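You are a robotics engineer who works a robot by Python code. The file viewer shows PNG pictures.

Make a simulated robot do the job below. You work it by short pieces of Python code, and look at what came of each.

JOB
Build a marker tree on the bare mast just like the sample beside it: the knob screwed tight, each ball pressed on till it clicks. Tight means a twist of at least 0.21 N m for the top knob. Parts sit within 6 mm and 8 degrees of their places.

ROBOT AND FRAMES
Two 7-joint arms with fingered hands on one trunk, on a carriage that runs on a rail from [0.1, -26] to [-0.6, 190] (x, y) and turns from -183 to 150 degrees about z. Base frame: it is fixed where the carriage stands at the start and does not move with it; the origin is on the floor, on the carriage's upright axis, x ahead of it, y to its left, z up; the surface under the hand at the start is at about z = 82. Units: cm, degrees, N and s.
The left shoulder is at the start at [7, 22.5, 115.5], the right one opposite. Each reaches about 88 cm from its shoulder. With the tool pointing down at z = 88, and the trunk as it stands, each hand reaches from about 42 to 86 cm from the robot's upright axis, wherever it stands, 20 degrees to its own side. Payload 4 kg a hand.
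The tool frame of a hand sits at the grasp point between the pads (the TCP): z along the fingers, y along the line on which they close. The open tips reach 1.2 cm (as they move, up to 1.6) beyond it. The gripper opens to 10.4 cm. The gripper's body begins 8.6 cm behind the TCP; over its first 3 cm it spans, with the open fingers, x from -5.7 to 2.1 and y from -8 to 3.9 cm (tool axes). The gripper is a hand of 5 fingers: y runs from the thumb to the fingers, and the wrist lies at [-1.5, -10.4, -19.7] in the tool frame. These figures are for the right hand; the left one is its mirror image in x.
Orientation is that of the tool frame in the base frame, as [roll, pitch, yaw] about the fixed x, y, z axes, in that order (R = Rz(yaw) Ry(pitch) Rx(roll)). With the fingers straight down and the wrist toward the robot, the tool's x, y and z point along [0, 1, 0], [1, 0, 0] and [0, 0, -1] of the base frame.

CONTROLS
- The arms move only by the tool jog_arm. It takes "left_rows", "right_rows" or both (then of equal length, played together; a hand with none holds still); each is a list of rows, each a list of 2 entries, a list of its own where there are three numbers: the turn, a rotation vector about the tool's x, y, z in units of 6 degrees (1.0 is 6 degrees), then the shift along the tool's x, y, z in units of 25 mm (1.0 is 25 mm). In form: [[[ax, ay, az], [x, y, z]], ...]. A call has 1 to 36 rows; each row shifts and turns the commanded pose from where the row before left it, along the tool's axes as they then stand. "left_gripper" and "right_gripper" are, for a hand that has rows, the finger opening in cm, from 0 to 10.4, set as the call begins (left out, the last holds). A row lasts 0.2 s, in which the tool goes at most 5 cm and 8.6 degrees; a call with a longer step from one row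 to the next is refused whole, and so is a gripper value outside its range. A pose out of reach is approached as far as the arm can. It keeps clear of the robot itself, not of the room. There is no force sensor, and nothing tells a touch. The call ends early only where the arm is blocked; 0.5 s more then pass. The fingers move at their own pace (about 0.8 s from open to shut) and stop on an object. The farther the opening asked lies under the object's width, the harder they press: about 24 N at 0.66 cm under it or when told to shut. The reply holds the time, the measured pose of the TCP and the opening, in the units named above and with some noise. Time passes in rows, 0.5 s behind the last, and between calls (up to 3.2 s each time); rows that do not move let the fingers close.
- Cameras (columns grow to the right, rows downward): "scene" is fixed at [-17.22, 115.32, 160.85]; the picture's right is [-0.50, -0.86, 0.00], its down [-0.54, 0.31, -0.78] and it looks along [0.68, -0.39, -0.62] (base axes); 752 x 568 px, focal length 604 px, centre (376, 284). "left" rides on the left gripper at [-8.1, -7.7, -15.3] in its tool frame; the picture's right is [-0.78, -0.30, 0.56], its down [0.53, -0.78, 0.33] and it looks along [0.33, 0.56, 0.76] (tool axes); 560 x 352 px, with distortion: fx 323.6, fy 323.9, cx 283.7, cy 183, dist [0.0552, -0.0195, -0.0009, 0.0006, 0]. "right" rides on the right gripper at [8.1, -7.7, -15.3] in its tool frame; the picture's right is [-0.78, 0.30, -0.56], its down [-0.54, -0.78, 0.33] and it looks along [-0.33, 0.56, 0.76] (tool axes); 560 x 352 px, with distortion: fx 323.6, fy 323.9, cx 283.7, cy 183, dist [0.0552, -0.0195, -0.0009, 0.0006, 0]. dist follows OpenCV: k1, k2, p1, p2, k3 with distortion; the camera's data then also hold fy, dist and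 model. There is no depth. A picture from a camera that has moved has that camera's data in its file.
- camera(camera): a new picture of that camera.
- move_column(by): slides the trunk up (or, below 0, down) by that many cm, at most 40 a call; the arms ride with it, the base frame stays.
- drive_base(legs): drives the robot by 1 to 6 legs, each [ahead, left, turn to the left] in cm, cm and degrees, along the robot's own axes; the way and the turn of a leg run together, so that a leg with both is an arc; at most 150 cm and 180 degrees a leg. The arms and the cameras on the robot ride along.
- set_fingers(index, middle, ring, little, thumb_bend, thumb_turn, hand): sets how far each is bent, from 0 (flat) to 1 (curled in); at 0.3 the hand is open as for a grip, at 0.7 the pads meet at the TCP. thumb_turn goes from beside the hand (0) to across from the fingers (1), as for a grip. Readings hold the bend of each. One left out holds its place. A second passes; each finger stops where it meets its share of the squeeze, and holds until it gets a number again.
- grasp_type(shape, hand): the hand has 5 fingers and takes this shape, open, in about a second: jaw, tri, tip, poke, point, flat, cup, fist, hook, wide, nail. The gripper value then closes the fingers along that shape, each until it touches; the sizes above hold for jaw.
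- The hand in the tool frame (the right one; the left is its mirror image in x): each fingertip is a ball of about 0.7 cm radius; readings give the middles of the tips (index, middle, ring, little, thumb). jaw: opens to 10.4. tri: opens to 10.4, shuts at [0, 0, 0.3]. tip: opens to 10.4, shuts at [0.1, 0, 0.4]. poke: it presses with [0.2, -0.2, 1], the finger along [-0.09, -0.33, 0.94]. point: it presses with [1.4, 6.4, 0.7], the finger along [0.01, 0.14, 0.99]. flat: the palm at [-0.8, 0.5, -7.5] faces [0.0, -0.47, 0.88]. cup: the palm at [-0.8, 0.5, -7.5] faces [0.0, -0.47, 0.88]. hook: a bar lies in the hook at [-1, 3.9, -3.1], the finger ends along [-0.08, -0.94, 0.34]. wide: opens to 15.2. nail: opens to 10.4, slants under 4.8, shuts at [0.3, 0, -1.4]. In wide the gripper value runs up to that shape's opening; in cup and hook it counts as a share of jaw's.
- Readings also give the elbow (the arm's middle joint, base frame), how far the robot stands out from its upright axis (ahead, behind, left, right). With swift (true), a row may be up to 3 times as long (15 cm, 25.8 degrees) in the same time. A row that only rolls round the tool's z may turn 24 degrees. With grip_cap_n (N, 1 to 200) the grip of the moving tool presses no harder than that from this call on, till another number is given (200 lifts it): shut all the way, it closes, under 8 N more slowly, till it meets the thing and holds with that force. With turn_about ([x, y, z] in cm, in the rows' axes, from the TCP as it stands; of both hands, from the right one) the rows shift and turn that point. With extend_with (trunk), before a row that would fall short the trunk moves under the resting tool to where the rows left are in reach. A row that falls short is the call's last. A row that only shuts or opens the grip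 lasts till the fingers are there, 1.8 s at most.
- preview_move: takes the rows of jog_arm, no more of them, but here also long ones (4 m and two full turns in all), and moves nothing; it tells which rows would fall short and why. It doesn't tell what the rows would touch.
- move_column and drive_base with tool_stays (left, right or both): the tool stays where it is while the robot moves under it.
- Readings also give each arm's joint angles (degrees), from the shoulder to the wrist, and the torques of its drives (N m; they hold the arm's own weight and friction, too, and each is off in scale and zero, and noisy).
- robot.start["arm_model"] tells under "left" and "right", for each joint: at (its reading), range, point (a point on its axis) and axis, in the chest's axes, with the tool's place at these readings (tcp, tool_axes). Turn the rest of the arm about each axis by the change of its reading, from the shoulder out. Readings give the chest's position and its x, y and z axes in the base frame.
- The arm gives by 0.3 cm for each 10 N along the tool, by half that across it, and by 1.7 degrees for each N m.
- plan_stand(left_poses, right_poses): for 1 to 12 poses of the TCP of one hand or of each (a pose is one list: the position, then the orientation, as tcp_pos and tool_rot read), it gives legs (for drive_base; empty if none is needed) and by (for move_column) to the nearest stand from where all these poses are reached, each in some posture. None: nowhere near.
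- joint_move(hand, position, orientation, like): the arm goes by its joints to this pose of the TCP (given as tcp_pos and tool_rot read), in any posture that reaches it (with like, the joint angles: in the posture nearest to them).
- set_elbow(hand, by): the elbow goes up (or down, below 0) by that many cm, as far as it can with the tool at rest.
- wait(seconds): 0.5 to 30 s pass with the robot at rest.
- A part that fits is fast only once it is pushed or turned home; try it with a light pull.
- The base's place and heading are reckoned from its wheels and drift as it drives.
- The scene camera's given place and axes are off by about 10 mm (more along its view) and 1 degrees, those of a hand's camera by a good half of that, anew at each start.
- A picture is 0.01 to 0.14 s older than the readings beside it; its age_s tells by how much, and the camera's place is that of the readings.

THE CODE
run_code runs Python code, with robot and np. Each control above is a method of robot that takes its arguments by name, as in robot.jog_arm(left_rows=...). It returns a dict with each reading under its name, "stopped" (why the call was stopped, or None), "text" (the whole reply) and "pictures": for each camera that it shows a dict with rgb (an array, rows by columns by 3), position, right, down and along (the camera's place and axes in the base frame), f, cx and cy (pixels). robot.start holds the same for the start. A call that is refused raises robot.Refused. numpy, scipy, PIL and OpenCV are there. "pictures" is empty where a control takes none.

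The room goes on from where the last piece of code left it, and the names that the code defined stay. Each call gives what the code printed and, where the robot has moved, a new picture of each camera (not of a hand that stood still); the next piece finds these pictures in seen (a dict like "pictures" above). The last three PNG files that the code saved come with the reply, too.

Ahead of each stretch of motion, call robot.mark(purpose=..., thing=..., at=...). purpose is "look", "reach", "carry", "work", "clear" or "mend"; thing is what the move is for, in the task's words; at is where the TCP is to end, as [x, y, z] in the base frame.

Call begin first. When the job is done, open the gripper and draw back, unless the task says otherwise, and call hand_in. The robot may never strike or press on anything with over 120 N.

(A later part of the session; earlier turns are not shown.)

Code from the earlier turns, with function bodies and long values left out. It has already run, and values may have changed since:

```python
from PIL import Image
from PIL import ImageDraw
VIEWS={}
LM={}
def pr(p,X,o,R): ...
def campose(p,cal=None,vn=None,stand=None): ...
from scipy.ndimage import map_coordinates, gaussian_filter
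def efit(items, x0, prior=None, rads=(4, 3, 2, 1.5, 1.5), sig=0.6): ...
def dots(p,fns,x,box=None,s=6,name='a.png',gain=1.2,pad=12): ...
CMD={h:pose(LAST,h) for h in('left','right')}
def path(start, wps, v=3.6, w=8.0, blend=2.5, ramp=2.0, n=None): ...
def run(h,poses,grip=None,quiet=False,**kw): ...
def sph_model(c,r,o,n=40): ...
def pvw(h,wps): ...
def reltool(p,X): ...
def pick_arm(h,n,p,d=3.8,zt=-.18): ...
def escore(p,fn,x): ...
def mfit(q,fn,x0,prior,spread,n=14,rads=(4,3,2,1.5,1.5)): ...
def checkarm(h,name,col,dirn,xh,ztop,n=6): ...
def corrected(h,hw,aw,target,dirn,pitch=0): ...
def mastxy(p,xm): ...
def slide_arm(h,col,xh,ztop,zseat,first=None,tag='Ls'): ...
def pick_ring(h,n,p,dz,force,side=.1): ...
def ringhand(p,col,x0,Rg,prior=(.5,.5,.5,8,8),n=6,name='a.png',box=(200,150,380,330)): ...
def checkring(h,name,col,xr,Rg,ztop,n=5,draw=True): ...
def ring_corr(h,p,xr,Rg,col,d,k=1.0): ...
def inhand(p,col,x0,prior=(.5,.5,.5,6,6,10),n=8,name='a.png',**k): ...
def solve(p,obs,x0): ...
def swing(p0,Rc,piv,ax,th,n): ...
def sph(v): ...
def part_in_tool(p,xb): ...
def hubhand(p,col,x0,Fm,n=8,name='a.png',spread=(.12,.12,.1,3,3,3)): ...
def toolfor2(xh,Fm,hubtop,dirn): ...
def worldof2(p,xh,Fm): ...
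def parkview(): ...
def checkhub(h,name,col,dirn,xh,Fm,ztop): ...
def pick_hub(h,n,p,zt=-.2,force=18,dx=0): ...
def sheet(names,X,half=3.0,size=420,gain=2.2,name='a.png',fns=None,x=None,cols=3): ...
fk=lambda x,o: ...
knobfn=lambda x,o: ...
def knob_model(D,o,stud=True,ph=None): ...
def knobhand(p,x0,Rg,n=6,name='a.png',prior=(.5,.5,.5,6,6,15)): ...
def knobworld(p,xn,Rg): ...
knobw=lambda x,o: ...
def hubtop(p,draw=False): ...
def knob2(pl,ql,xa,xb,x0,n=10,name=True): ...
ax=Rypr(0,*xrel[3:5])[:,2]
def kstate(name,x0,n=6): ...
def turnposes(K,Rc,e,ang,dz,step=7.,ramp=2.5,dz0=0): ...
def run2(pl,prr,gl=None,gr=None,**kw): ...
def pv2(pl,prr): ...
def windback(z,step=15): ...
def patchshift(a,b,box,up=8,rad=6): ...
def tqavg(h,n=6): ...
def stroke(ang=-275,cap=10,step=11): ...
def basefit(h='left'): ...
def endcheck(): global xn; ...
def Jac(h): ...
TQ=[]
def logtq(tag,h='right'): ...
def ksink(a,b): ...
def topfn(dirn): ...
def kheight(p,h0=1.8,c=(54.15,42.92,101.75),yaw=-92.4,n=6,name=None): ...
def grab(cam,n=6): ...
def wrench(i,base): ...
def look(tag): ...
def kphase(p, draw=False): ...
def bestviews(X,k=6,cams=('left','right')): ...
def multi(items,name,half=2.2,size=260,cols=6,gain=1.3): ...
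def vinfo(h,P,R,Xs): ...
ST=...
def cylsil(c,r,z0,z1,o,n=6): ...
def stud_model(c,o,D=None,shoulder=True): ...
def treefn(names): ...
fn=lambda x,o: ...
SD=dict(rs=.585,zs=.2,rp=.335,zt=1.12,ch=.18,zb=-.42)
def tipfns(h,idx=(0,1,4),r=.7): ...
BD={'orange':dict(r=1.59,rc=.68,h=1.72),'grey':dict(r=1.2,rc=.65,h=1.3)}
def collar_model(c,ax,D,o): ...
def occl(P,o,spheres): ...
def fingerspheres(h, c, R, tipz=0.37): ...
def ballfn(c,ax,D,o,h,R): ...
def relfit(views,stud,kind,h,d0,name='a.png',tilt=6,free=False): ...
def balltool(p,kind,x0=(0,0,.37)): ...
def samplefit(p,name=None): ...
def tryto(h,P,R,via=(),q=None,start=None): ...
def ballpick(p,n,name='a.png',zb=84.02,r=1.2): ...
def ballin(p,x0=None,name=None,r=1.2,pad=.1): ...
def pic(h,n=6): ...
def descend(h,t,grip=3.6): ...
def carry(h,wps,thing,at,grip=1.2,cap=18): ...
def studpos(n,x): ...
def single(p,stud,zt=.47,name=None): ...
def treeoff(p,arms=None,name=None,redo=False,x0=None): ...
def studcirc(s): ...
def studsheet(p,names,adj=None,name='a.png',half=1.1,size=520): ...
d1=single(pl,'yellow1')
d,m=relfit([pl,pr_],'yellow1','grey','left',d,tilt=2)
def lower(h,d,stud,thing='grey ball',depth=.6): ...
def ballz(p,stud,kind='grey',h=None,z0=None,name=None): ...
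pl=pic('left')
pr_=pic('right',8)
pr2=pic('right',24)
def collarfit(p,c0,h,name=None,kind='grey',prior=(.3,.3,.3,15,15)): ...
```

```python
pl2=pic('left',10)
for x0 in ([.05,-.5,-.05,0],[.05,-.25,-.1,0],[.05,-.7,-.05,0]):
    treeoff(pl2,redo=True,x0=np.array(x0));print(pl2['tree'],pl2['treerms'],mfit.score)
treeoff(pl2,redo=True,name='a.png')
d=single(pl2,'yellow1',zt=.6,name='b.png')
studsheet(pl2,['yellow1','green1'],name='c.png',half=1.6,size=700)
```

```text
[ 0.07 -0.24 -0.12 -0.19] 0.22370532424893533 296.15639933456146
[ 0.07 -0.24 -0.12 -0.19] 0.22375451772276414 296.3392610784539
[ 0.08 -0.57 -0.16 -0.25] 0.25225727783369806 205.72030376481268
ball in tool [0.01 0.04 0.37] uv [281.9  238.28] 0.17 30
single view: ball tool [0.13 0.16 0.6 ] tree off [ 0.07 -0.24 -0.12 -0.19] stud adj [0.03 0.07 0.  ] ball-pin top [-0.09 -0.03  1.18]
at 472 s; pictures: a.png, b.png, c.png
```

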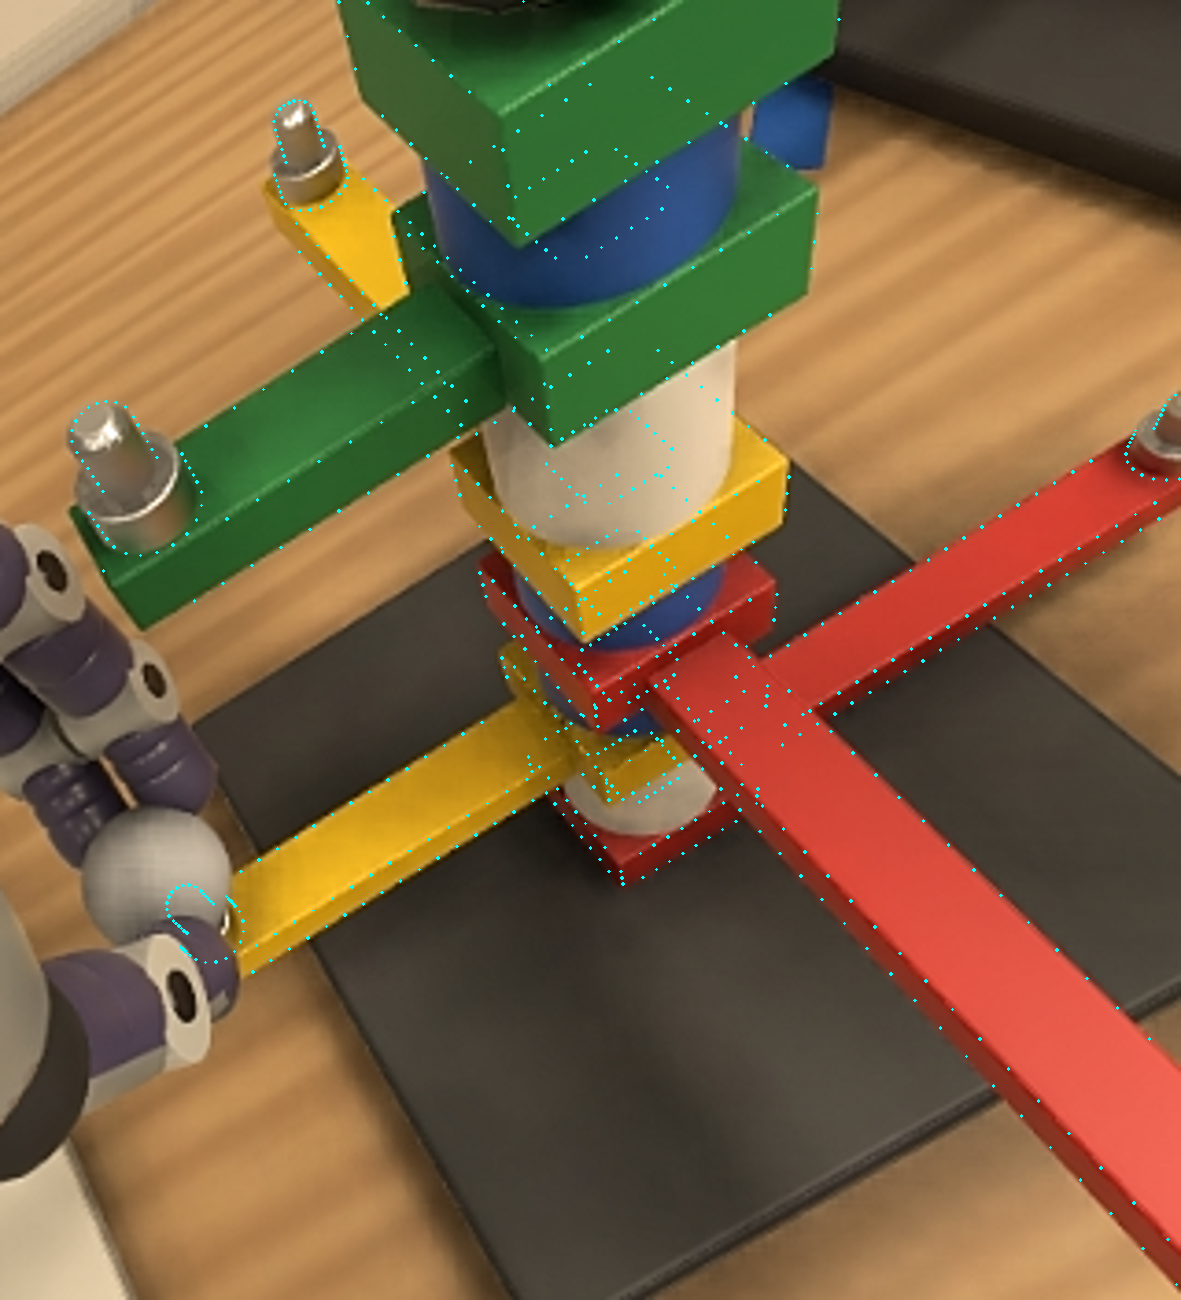

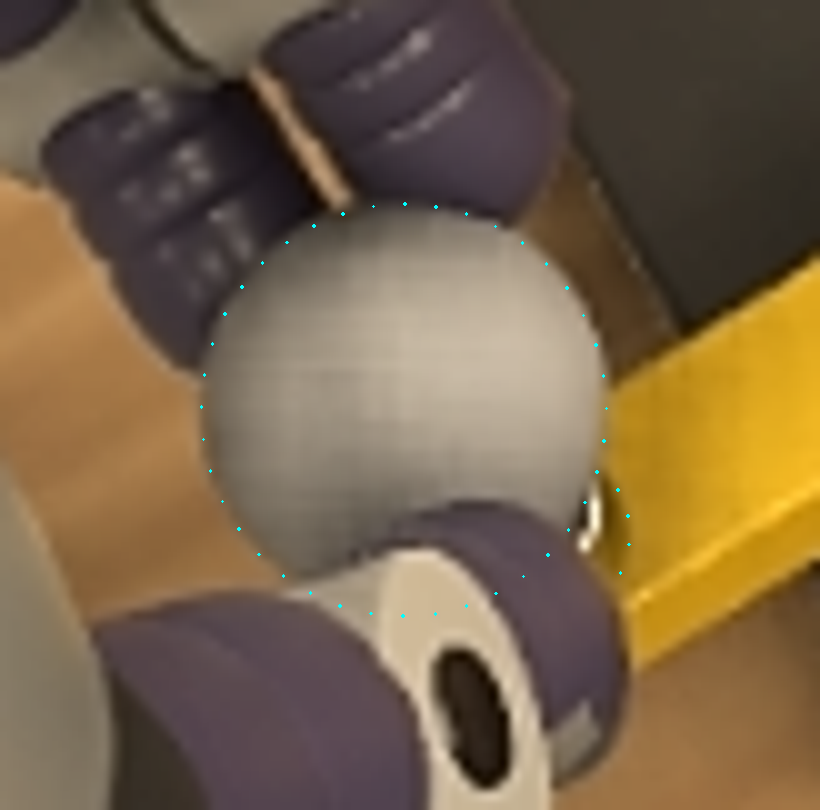

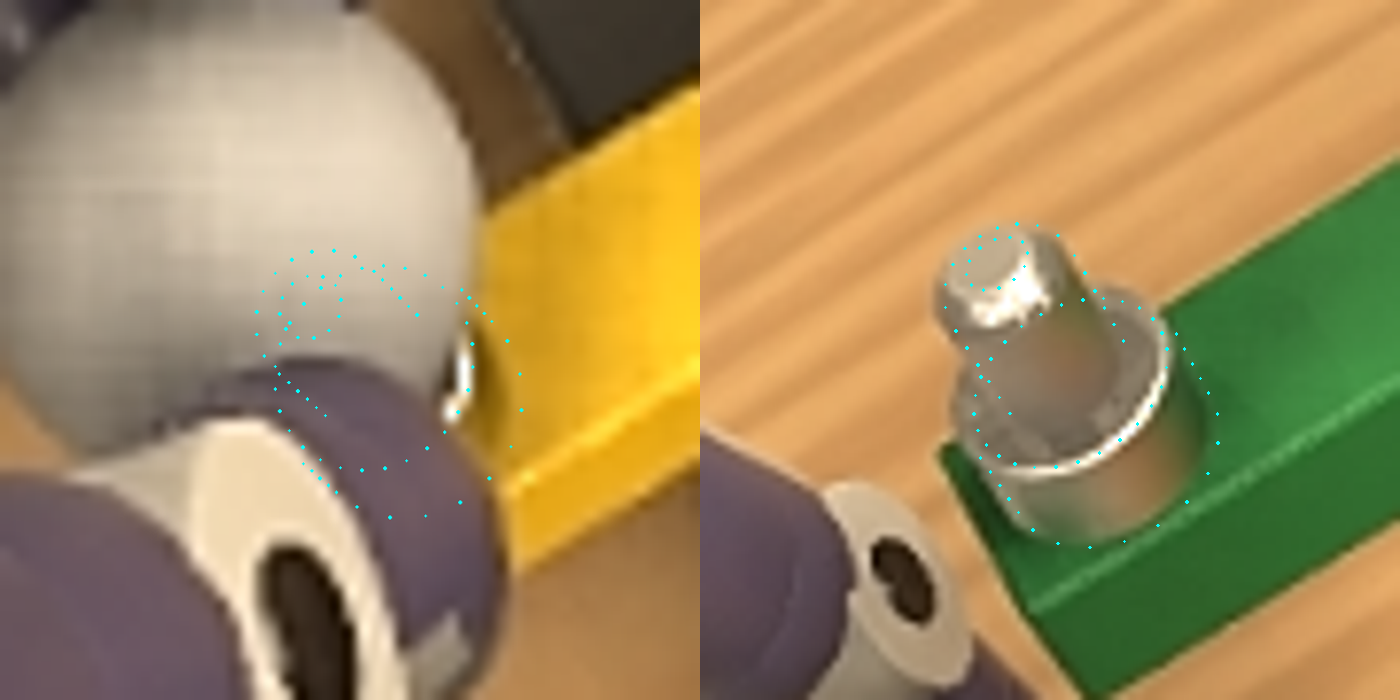

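```python
P0,R0=CMD['left']
run('left',path(CMD['left'],[(P0+[0.05,0,.25],R0,.1),(P0+[.24,.03,.2],R0,.05)],ramp=1));logtq('y1_w','left');wrench(len(TQ)-1,[len(TQ)-3])
pl=pic('left');pr_=pic('right',12);ballz(pr_,'yellow1',h='left',z0=2.1,name='a.png');d=single(pl,'yellow1',zt=.6)
multi([('before',pr2,ST['yellow1']+[.05,0,1.6]),('now',pr_,ST['yellow1']+[.05,0,1.6])],'a.png',half=2.2,size=750,cols=2,gain=1.25)
```

```text
left t 472.6 stopped None pos [54.53 51.31 91.97] err [-0.39 -0.03  0.32] roterr [-0.28  0.15 -0.42] open 1.74
  tips [[-0.9, 1.53, 0.35], [0.85, 1.36, 0.42], [2.44, -0.58, -6.47], [3.67, -0.59, -6.99], [-0.1, -1.51, 0.17]] bend [0.65, 0.65, 1.0, 1.0, 0.63, 1.0]
  q [90.8, 7.2, -100.1, 93.3, 50.9, -61.9, 93.9] tq [21.41, 0.48, 6.51, -1.7, -0.72, -0.1, -0.06] elbow [40.59, 90.88, 116.0] chest [-0.33, 65.84, 115.69]
y1_w tq [21.41  0.48  6.51 -1.7  -0.72 -0.1  -0.06] dz-axis [ 0.    1.   -0.01 -0.98  0.17 -0.62  0.75] roterr [-0.28  0.15 -0.42]
y1_w F [ 1.5 -0.1 -6.5] M [ 0.06 -0.02  0.  ] sd Mz 0.12
R277 yellow1 ball above hub top 2.33 side -0.01 rms 0.21 44 off [ 0.08  0.03 -0.07  0.  ]
ball in tool [0.02 0.05 0.4 ] uv [282.03 238.34] 0.16 32
single view: ball tool [0.13 0.15 0.6 ] tree off [ 0.12 -0.23 -0.07 -0.24] stud adj [0.03 0.07 0.  ] ball-pin top [-0.   -0.06  1.16]
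at 473 s; pictures: scene, a.png
```

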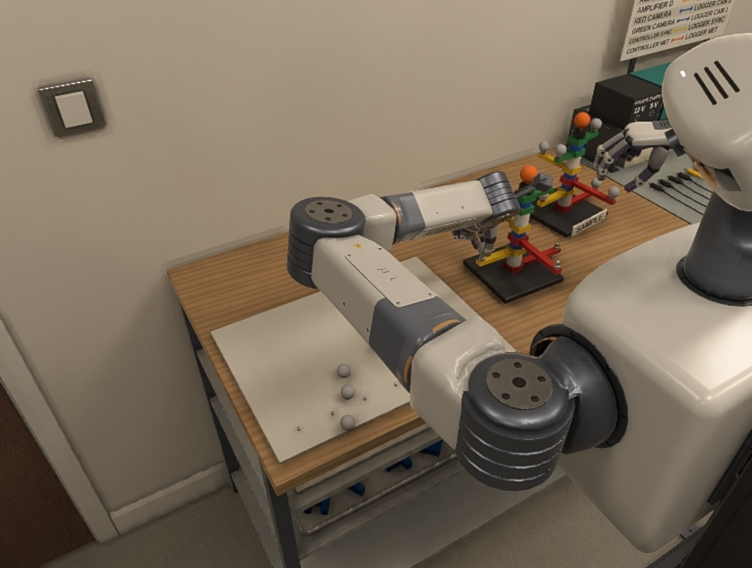

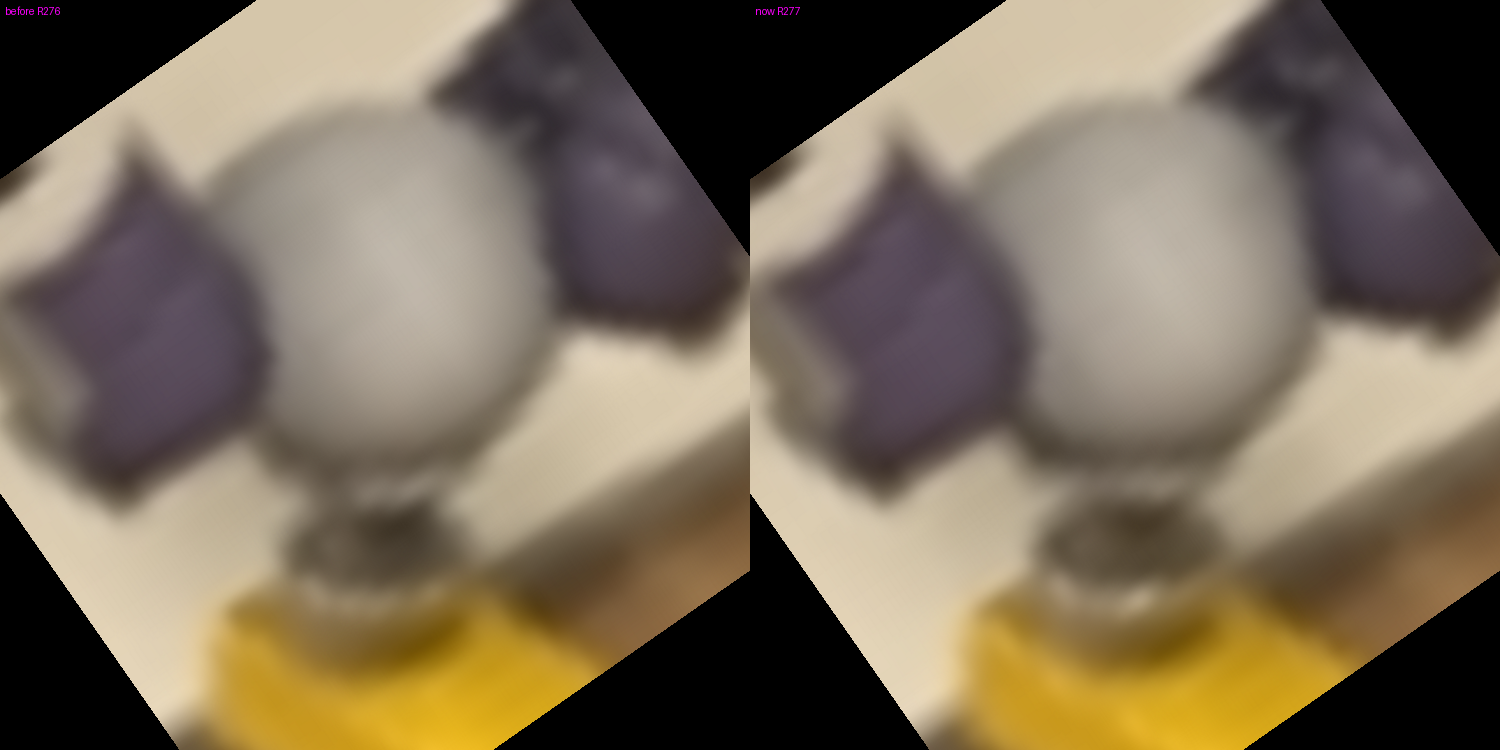

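```python
def rect(p,X,half=2.0,size=600,lo=None,hi=None,marks=True,lab=''):
    o,R=campose(p);v=X-o;v/=np.linalg.norm(v);e1=np.cross(v,[0,0,1.]);e1/=np.linalg.norm(e1);e2=np.cross(v,e1)
    g=(np.arange(size)-size/2+.5)*2*half/size;A,B=np.meshgrid(g,g);P=X+A.ravel()[:,None]*e1+B.ravel()[:,None]*e2;uv=pr(p,P,o,R)
    a=np.stack([map_coordinates(np.array(p['rgb'],float)[...,c],[uv[:,1],uv[:,0]],order=3,mode='nearest') for c in range(3)],-1).reshape(size,size,3)
    lo=np.percentile(a,1) if lo is None else lo;hi=np.percentile(a,99.5) if hi is None else hi
    im=Image.fromarray(np.clip((a-lo)/(hi-lo)*255,0,255).astype(np.uint8));d=ImageDraw.Draw(im);k=size/2/half
    if marks:
        for s in np.arange(-1.5,1.51,.5):
            for t in np.arange(-1.5,2.01,.5): d.ellipse([size/2+s*k-1.2,size/2+t*k-1.2,size/2+s*k+1.2,size/2+t*k+1.2],fill=(255,0,255))
        for an in np.arange(0,360,10): x,y=size/2+1.19*k*np.cos(np.radians(an)),size/2+1.19*k*np.sin(np.radians(an));d.ellipse([x-1,y-1,x+1,y+1],fill=(0,255,255))
    d.text((5,5),lab+p.get('name','')+' el %.0f az %.0f'%(np.degrees(np.arcsin(-v[2])),np.degrees(np.arctan2(v[1],v[0]))),fill=(255,0,255));return im
def row(ims,name,cols=None):
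    cols=cols or len(ims);s=ims[0].size[0];im=Image.new('RGB',(s*cols,s*((len(ims)+cols-1)//cols)))
    for i,a in enumerate(ims):im.paste(a,(s*(i%cols),s*(i//cols)))
    im.save(name)
def sphonly(p,c0,h,r=1.19):
    def fn(x,o):
        P,T,v=sph_model(x[:3],r,o,56);v=v&((P-x[:3])[:,2]>-.62*r)
        if h:v&=~occl(P,o,fingerspheres(h,x[:3],CMD[h][1]))
        return P,T,v
    return mfit(p,fn,np.array(c0,float),[.1,.1,.1],[.08,.08,.08],6)
ims=[]
for p,c in [(VIEWS['R274'],[55.16,52.64,92.66]),(pr2,[54.7,51.35,91.45]),(pr_,[54.75,51.35,91.45])]:
    c=sphonly(p,c,'left');ims.append(rect(p,c,half=2.1,size=520))
for n,v in [('ball1','L52'),('ball2','R4'),('ball1','L91')]:
    p=VIEWS[v];ims.append(rect(p,sphonly(p,LM[n],None),half=2.1,size=520))
row(ims,'a.png',3)
```

```text
at 473 s; pictures: a.png
```

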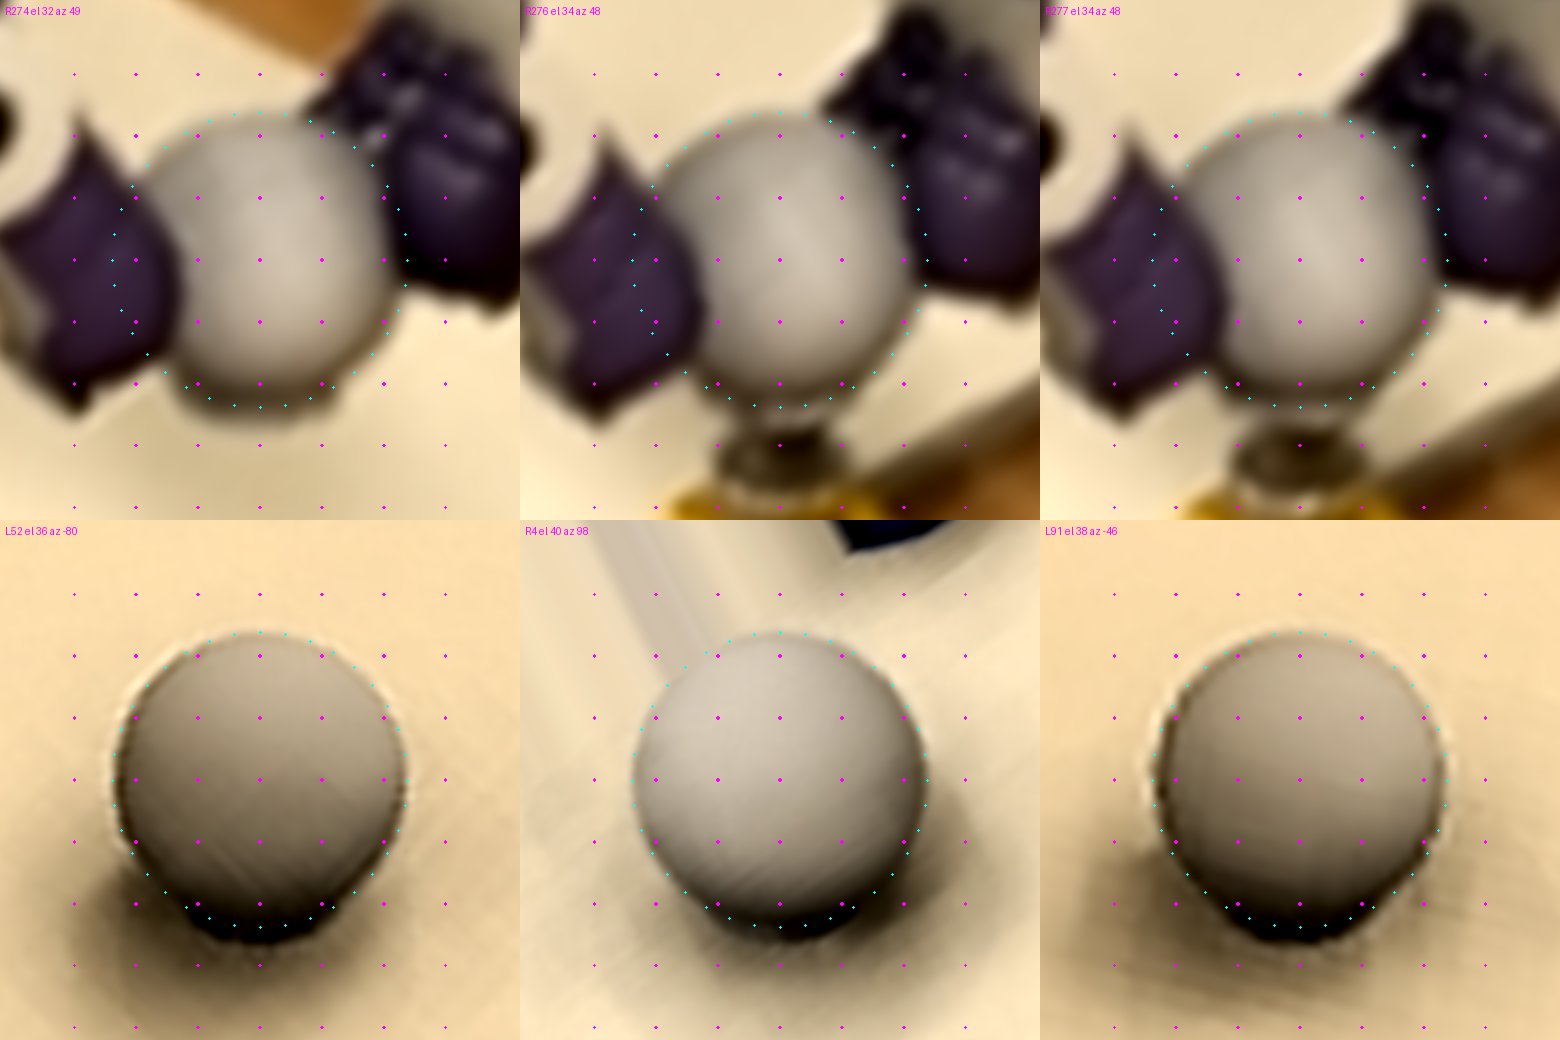

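```python
import matplotlib;matplotlib.use('Agg');import matplotlib.pyplot as plt
def profile(p,c,angs):
    o,R=campose(p);v=c-o;v/=np.linalg.norm(v);e1=np.cross(v,[0,0,1.]);e1/=np.linalg.norm(e1);e2=np.cross(v,e1);rs=np.arange(.9,1.8,.01);out=[]
    g=np.array(p['rgb'],float).mean(2)
    for a in np.radians(angs):
        uv=pr(p,c+rs[:,None]*(np.sin(a)*e1+np.cos(a)*e2),o,R);f_=map_coordinates(g,[uv[:,1],uv[:,0]],order=3);G=np.gradient(f_);out.append(rs[np.argmax(G)])
    return np.array(out),np.degrees(np.arcsin(-v[2]))
def modelprof(el,side,angs,rc=.68,h=1.2,r=1.19):
    a=np.linspace(0,2*np.pi,400);e=np.radians(el);X=[];Y=[]
    for z in np.linspace(.9,h,12):X+=list(rc*np.cos(a));Y+=list(z*np.cos(e)+rc*np.sin(a)*np.sin(e))
    X,Y=np.array(X),np.array(Y);th=np.degrees(np.arctan2(X,Y))+side;rr=np.hypot(X,Y)
    return np.array([max([r]+list(rr[np.abs(th-t)<1.2])) for t in angs])
angs=np.arange(-60,61,3);fig,ax=plt.subplots(2,2,figsize=(14,9));ax=ax.ravel()
for k,(p,c,h) in enumerate([(VIEWS['R274'],[55.16,52.64,92.66],'left'),(VIEWS['L41'],LM['ball1'],None),(VIEWS['L41'],LM['ball2'],None),(VIEWS['L52'],LM['ball1'],None)]):
    c=sphonly(p,c,h);pf,el=profile(p,c,angs);ax[k].plot(angs,pf,'ko-')
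    for dt in(-15,0,15):ax[k].plot(angs,modelprof(el+dt,0,angs),label=str(dt))
    ax[k].set_ylim(1.05,1.5);ax[k].set_title(p['name']+' el %.0f'%el);ax[k].legend();ax[k].grid()
plt.tight_layout();plt.savefig('a.png',dpi=90);plt.close()
```

```text
Traceback (most recent call last):
  File "code208", line 1, in <module>
    import matplotlib;matplotlib.use('Agg');import matplotlib.pyplot as plt
    ^^^^^^^^^^^^^^^^^
ModuleNotFoundError: No module named 'matplotlib'
at 473 s; pictures: none, as the robot has not moved
```

```python
def profile(p,c,angs):
    o,R=campose(p);v=c-o;v/=np.linalg.norm(v);e1=np.cross(v,[0,0,1.]);e1/=np.linalg.norm(e1);e2=np.cross(v,e1);rs=np.arange(1.0,1.7,.005);out=[]
    g=np.array(p['rgb'],float).mean(2)
    for a in np.radians(angs):
        uv=pr(p,c+rs[:,None]*(np.sin(a)*e1+np.cos(a)*e2),o,R);f_=map_coordinates(g,[uv[:,1],uv[:,0]],order=3);G=np.gradient(f_);out.append(rs[np.argmax(G)])
    return np.array(out),np.degrees(np.arcsin(-v[2]))
def modelprof(el,side,angs,rc=.68,h=1.2,r=1.19):
    a=np.linspace(0,2*np.pi,400);e=np.radians(el);X=[];Y=[]
    for z in np.linspace(.9,h,12):X+=list(rc*np.cos(a));Y+=list(z*np.cos(e)+rc*np.sin(a)*np.sin(e))
    X,Y=np.array(X),np.array(Y);th=np.degrees(np.arctan2(X,Y))+side;rr=np.hypot(X,Y)
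    return np.array([max([r]+list(rr[np.abs(th-t)<1.2])) for t in angs])
def plotprof(p,c,h,size=520):
    angs=np.arange(-60,61,2);c=sphonly(p,c,h);pf,el=profile(p,c,angs);im=Image.new('RGB',(size,size),'white');d=ImageDraw.Draw(im);f_=lambda a,r:((a+60)/120*size,(1.5-r)/.45*size)
    for a in range(-60,61,10):d.line([f_(a,1.05),f_(a,1.5)],fill=(220,220,220));d.text(f_(a,1.07),str(a),fill='black')
    for dt,col in((-15,'red'),(0,'green'),(15,'blue')):d.line([f_(a,r) for a,r in zip(angs,modelprof(el+dt,0,angs))],fill=col)
    d.line([f_(a,r) for a,r in zip(angs,pf)],fill='black',width=2);d.text((5,5),p['name']+' el %.0f  red: mouth toward camera 15, blue: away'%el,fill='black');return im
row([plotprof(*a) for a in [(VIEWS['R274'],[55.16,52.64,92.66],'left'),(pr_,[54.75,51.35,91.45],'left'),(VIEWS['L41'],LM['ball1'],None),(VIEWS['L41'],LM['ball2'],None),(VIEWS['L52'],LM['ball1'],None),(VIEWS['L91'],LM['ball1'],None)]],'a.png',3)
```

```text
at 473 s; pictures: a.png
```

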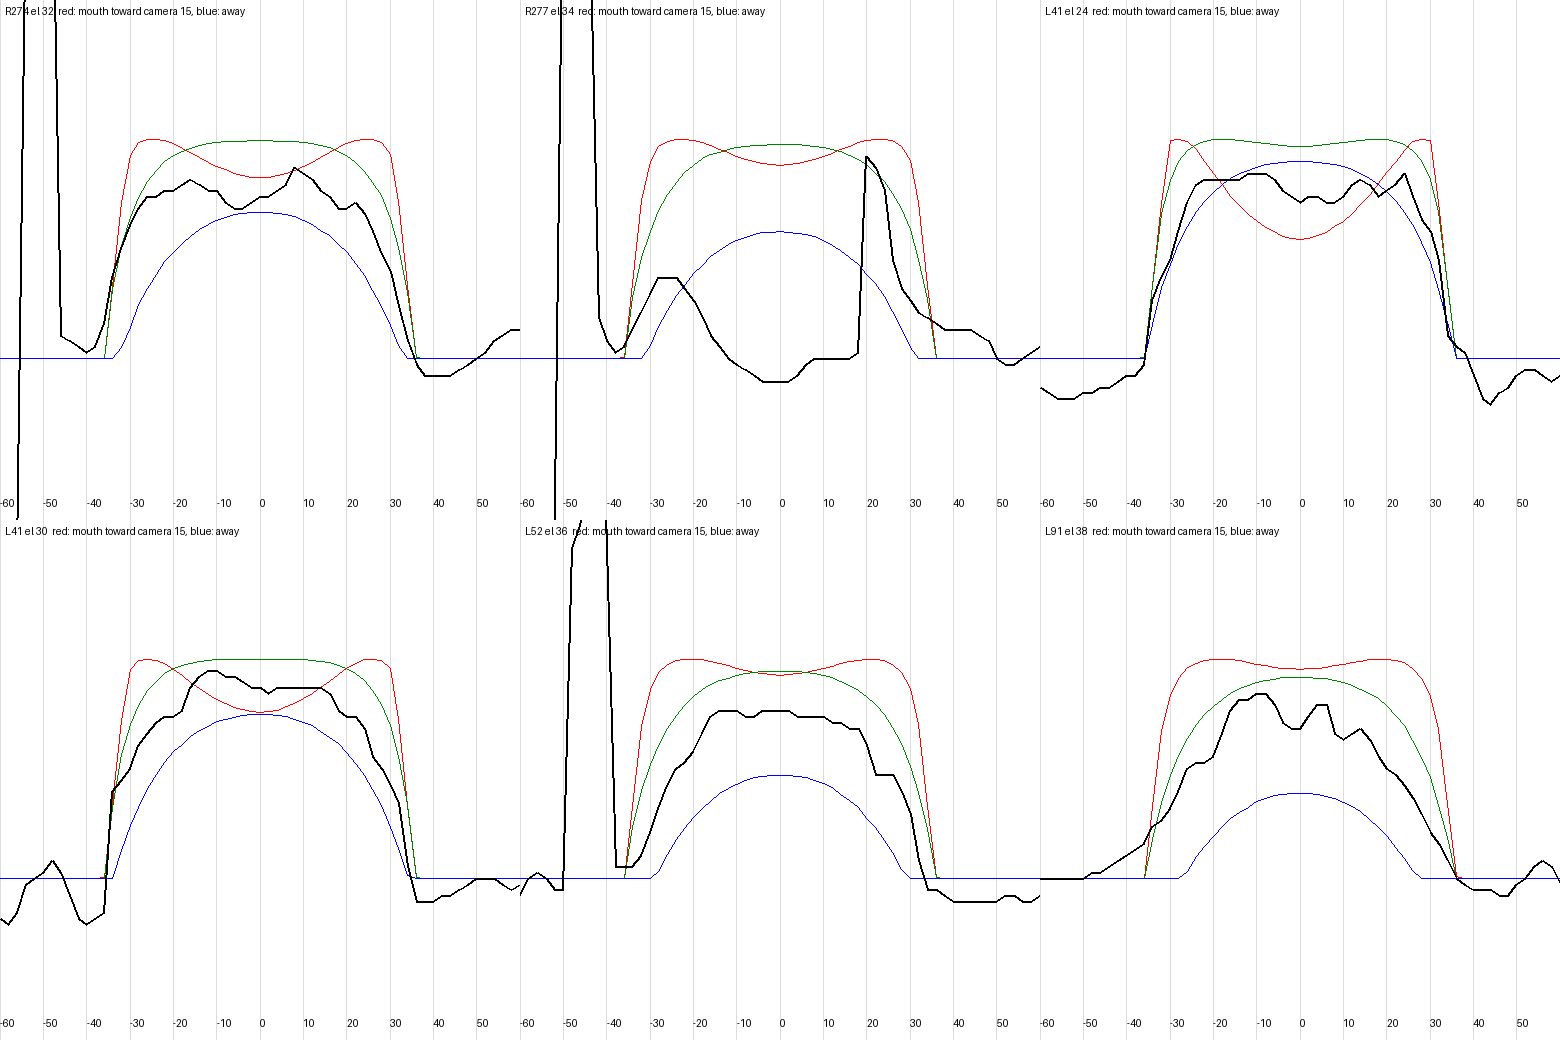

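```python
BD['grey'].update(h=1.17,rc=.67)
P0,R0=CMD['left']
run('left',path(CMD['left'],[(P0+[0,0,.45],R0,.1),(P0+[-.02,.12,.55],R0,.08)],ramp=1));logtq('y1_up','left')
pl=pic('left');pr_=pic('right',16);z=ballz(pr_,'yellow1',h='left',z0=2.4);d=single(pl,'yellow1',zt=.6)
c=sphonly(pr_,[54.85,51.45,91.7],'left');row([rect(pr_,c,half=2.1,size=700),plotprof(pr_,c,'left',700)],'a.png')
```

```text
left t 473.6 stopped None pos [54.79 51.37 92.1 ] err [-0.11 -0.09 -0.1 ] roterr [-0.16  0.23 -0.45] open 1.68
  tips [[-0.9, 1.53, 0.35], [0.85, 1.45, 0.33], [2.51, -0.46, -6.61], [3.7, -0.6, -7.1], [-0.14, -1.4, 0.23]] bend [0.64, 0.65, 1.0, 1.0, 0.64, 1.0]
  q [91.0, 7.4, -99.9, 93.3, 51.4, -62.1, 93.5] tq [25.21, 0.34, 9.39, -0.67, -0.89, 0.29, 0.03] elbow [40.79, 90.96, 116.03] chest [-0.28, 65.81, 115.68]
y1_up tq [25.21  0.34  9.39 -0.67 -0.89  0.29  0.03] dz-axis [ 0.    1.   -0.02 -0.99  0.17 -0.62  0.76] roterr [-0.16  0.23 -0.45]
R278 yellow1 ball above hub top 2.551 side -0.09 rms 0.23 45 off [-0.08 -0.07  0.03 -0.08]
ball in tool [0.05 0.15 0.53] uv [282.35 237.56] 0.12 17
single view: ball tool [0.09 0.18 0.6 ] tree off [-0.04 -0.35 -0.07 -0.23] stud adj [0.03 0.08 0.  ] ball-pin top [0.22 0.05 1.33]
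at 474 s; pictures: scene, a.png
```

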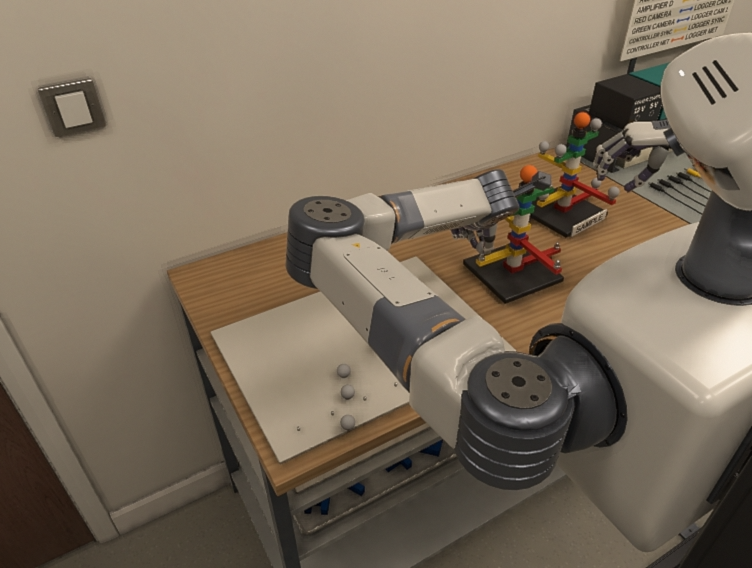

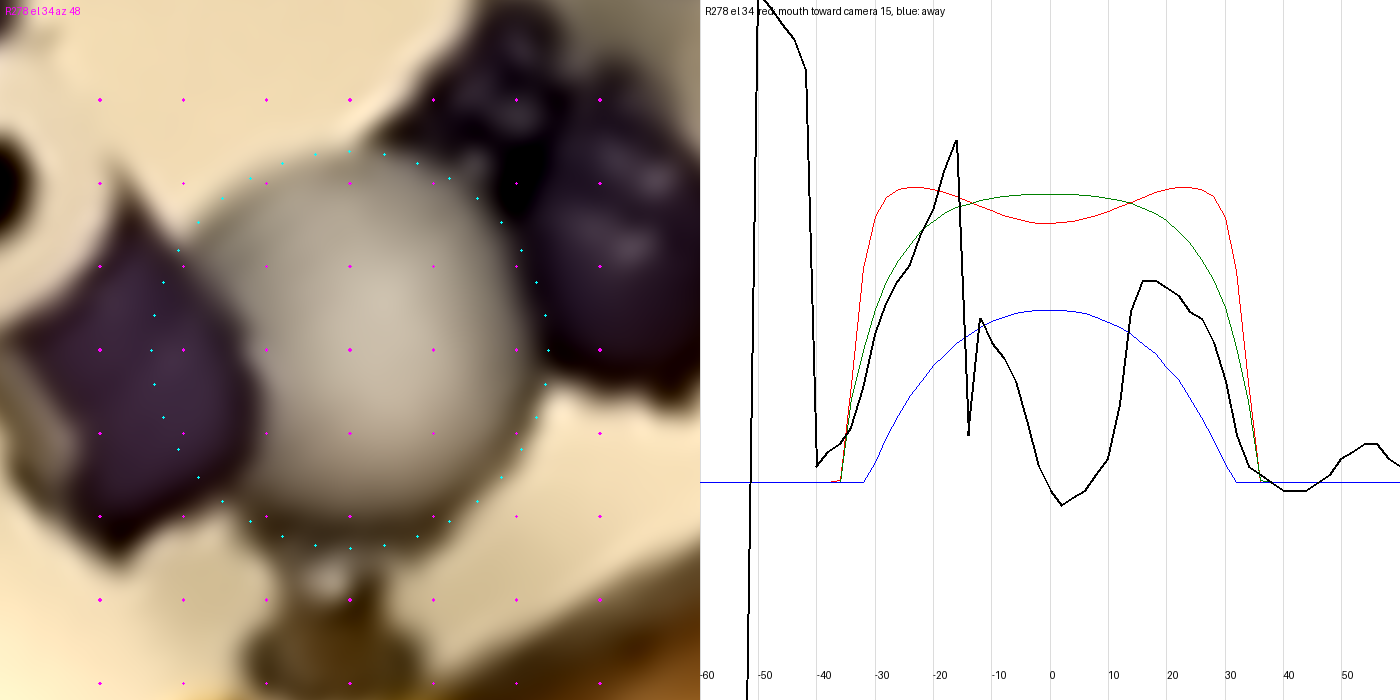

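```python
P0,R0=CMD['left']
run('left',path(CMD['left'],[(P0+[-.05,.05,-.05],R0,.08),(P0+[-.05,.05,-.55],R0,.08)],ramp=1));logtq('y1_on2','left');wrench(len(TQ)-1,[len(TQ)-2])
pl=pic('left');pr_=pic('right',16);z=ballz(pr_,'yellow1',h='left',z0=2.2);d=single(pl,'yellow1',zt=.6)
c=sphonly(pr_,studpos('yellow1',pr_['tree'])+[0,0,z],'left');row([rect(pr_,c,half=2.1,size=700),plotprof(pr_,c,'left',700)],'a.png')
```

```text
left t 474.7 stopped None pos [54.75 51.35 91.58] err [-0.1  -0.16 -0.07] roterr [-0.15  0.32 -0.57] open 1.74
  tips [[-0.78, 1.54, 0.28], [0.91, 1.51, 0.38], [2.51, -0.46, -6.61], [3.7, -0.6, -7.1], [-0.08, -1.41, 0.23]] bend [0.65, 0.65, 1.0, 1.0, 0.64, 1.0]
  q [90.4, 7.5, -100.1, 93.5, 50.6, -61.9, 93.9] tq [23.55, 1.01, 7.87, -1.48, -1.0, -0.23, -0.04] elbow [40.38, 91.05, 115.72] chest [-0.25, 65.78, 115.68]
y1_on2 tq [23.55  1.01  7.87 -1.48 -1.   -0.23 -0.04] dz-axis [-0.    1.   -0.01 -0.98  0.17 -0.62  0.76] roterr [-0.15  0.32 -0.57]
y1_on2 F [ 2.   0.1 -4.1] M [ 0.03 -0.04  0.03] sd Mz 0.12
R279 yellow1 ball above hub top 2.062 side 0.02 rms 0.18 45 off [-0.05 -0.05 -0.01 -0.05]
ball in tool [0.1  0.14 0.51] uv [281.59 237.96] 0.09 19
single view: ball tool [0.15 0.19 0.6 ] tree off [ 0.12 -0.31 -0.02 -0.1 ] stud adj [0.03 0.06 0.  ] ball-pin top [0.12 0.15 0.87]
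at 475 s; pictures: scene, left, a.png
```

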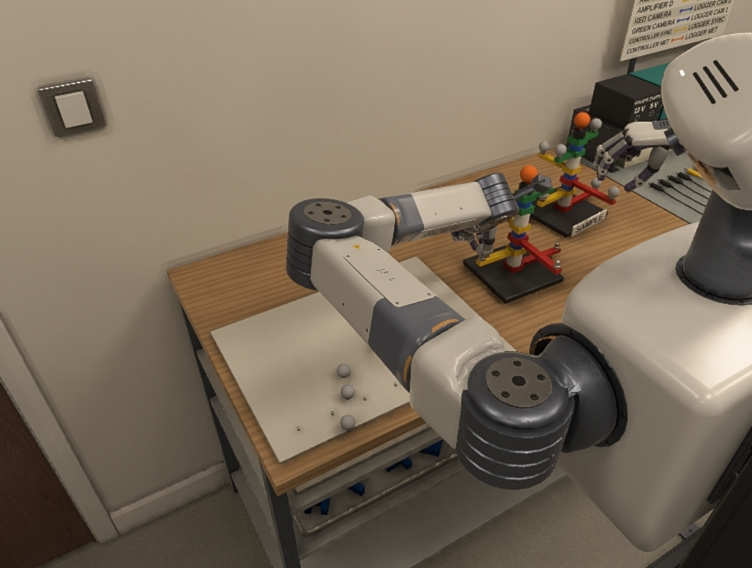

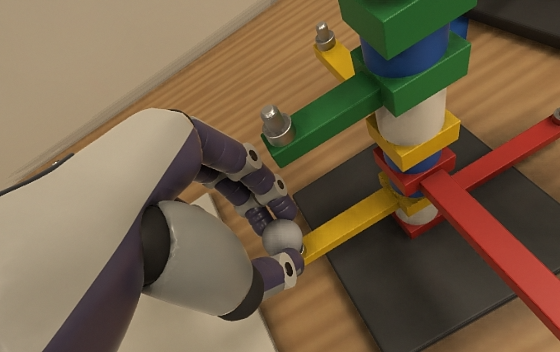

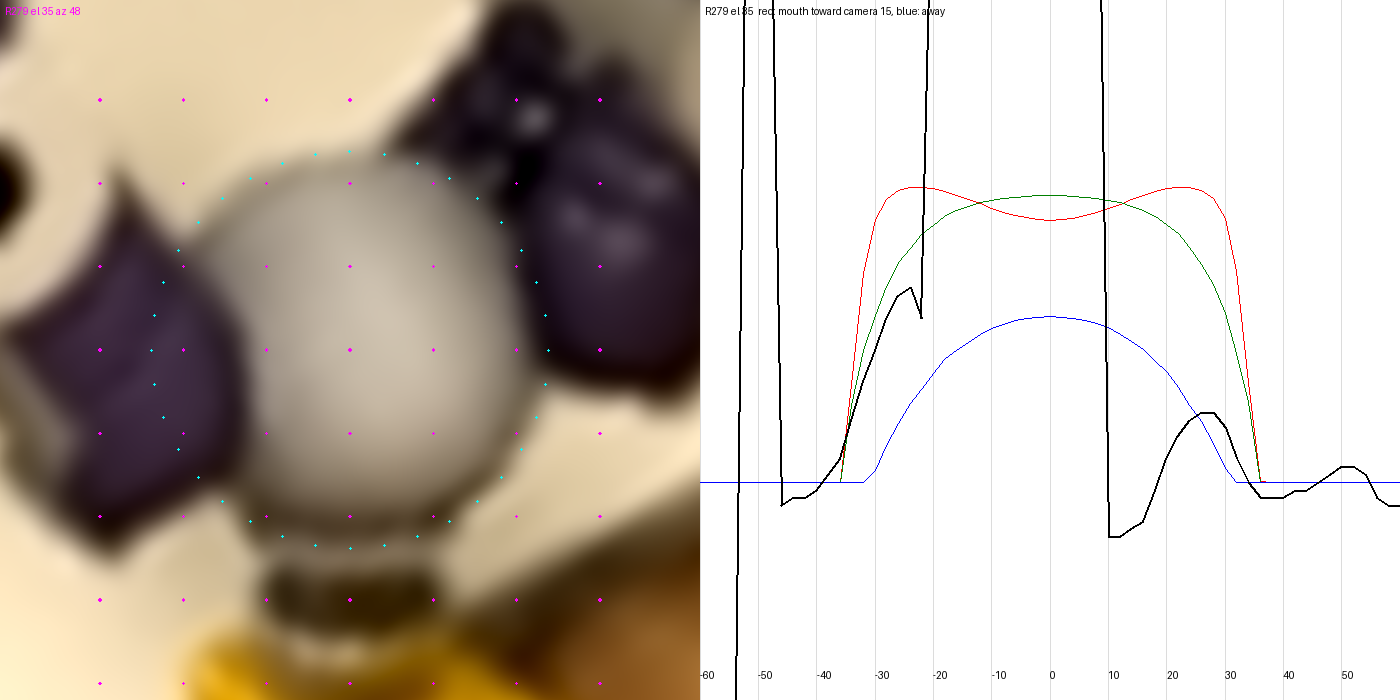

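```python
P0,R0=CMD['left']
run('left',path(CMD['left'],[(P0+[-.03,-.04,-.25],R0,.06),(P0+[-.13,-.15,-.7],R0,.06)],ramp=1),grip_cap_n=5);logtq('y1_on3','left');wrench(len(TQ)-1,[len(TQ)-3])
pl=pic('left');pr_=pic('right',12);z=ballz(pr_,'yellow1',h='left',z0=1.5);d=single(pl,'yellow1',zt=.55)
c=sphonly(pr_,studpos('yellow1',pr_['tree'])+[0,0,z],'left');row([rect(pr_,c,half=2.1,size=700)],'a.png')
```

```text
left t 476.2 stopped None pos [54.73 51.37 90.97] err [0.01 0.01 0.02] roterr [-0.18  0.13 -0.42] open 2.05
  tips [[-0.78, 1.54, 0.28], [0.85, 1.54, 0.28], [2.49, -0.41, -6.5], [3.74, -0.67, -6.99], [0.16, -1.59, 0.2]] bend [0.64, 0.64, 1.0, 1.0, 0.63, 1.0]
  q [89.7, 7.3, -100.4, 93.2, 49.6, -61.8, 94.3] tq [21.44, 0.19, 6.63, -1.13, -0.31, -0.34, -0.07] elbow [40.62, 90.53, 115.17] chest [-0.29, 65.79, 115.68]
y1_on3 tq [21.44  0.19  6.63 -1.13 -0.31 -0.34 -0.07] dz-axis [-0.    1.    0.   -0.98  0.18 -0.63  0.75] roterr [-0.18  0.13 -0.42]
y1_on3 F [ 0.9 -0.6 -7.7] M [0.06 0.   0.08] sd Mz 0.12
R280 yellow1 ball above hub top 1.464 side 0.02 rms 0.18 44 off [-0.04 -0.05 -0.02 -0.04]
ball in tool [0.12 0.15 0.54] uv [281.5  238.13] 0.05 24
single view: ball tool [0.13 0.16 0.55] tree off [ 0.08 -0.2  -0.1  -0.24] stud adj [0.04 0.05 0.  ] ball-pin top [0.03 0.04 0.3 ]
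at 476 s; pictures: scene, left, a.png
```

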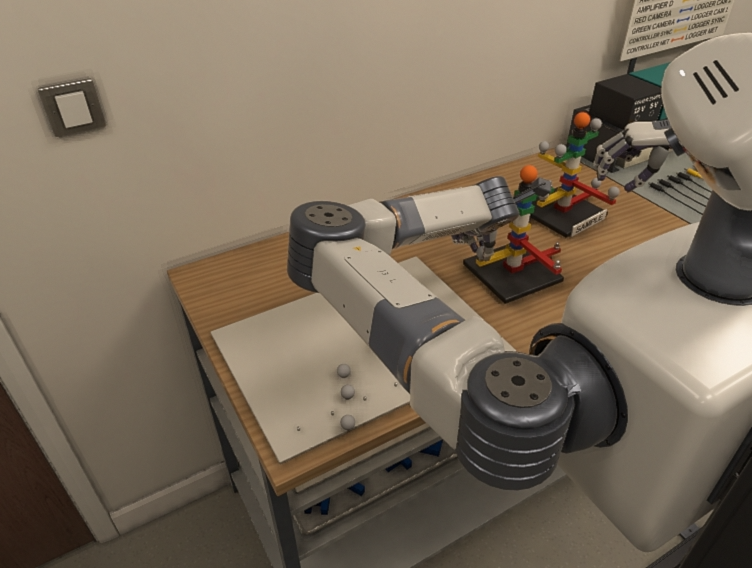

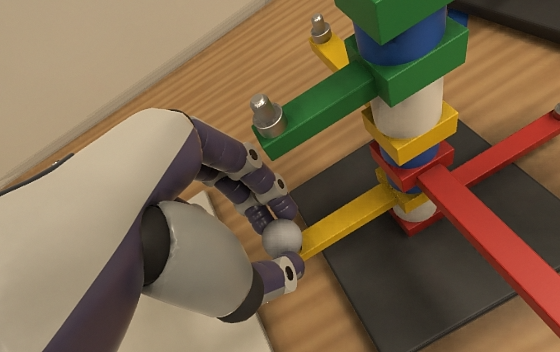

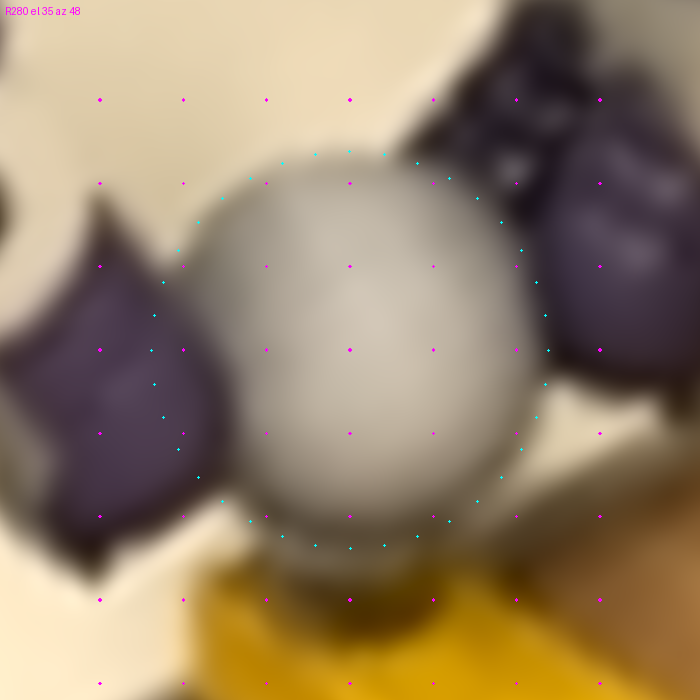

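```python
P0,R0=CMD['left']
run('left',path(CMD['left'],[(P0+[0,0,-.85],R0,.08)],ramp=1),grip=1.0,grip_cap_n=22);logtq('y1_press','left');wrench(len(TQ)-1,[len(TQ)-4])
pl=pic('left');pr_=pic('right',12);z=ballz(pr_,'yellow1',h='left',z0=1.4,name='a.png');d=single(pl,'yellow1',zt=.5)
```

```text
left t 477.3 stopped None pos [54.71 51.35 90.77] err [-0.01 -0.01  0.67] roterr [-0.38 -0.42 -0.48] open 1.59
  tips [[-0.82, 1.47, 0.31], [1.0, 1.44, 0.3], [2.49, -0.41, -6.5], [3.74, -0.67, -6.99], [0.05, -1.42, 0.12]] bend [0.65, 0.66, 1.0, 1.0, 0.64, 1.0]
  q [89.3, 7.3, -100.4, 93.2, 48.6, -61.7, 94.7] tq [12.6, 0.39, 1.01, -0.75, 0.82, -0.78, -0.2] elbow [41.01, 90.84, 115.03] chest [-0.46, 65.88, 115.73]
y1_press tq [12.6   0.39  1.01 -0.75  0.82 -0.78 -0.2 ] dz-axis [ 0.    1.    0.01 -0.98  0.18 -0.63  0.75] roterr [-0.38 -0.42 -0.48]
y1_press F [  1.8  -2.7 -24.2] M [-0.05 -0.02  0.12] sd Mz 0.13
R281 yellow1 ball above hub top 1.463 side 0.06 rms 0.21 44 off [ 0.04 -0.01 -0.15 -0.21]
ball in tool [0.05 0.14 0.43] uv [281.43 237.26] 0.11 20
single view: ball tool [0.09 0.18 0.5 ] tree off [ 0.06 -0.25 -0.14 -0.15] stud adj [0.09 0.05 0.  ] ball-pin top [-0.02  0.06  0.33]
at 477 s; pictures: scene, left, a.png
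```

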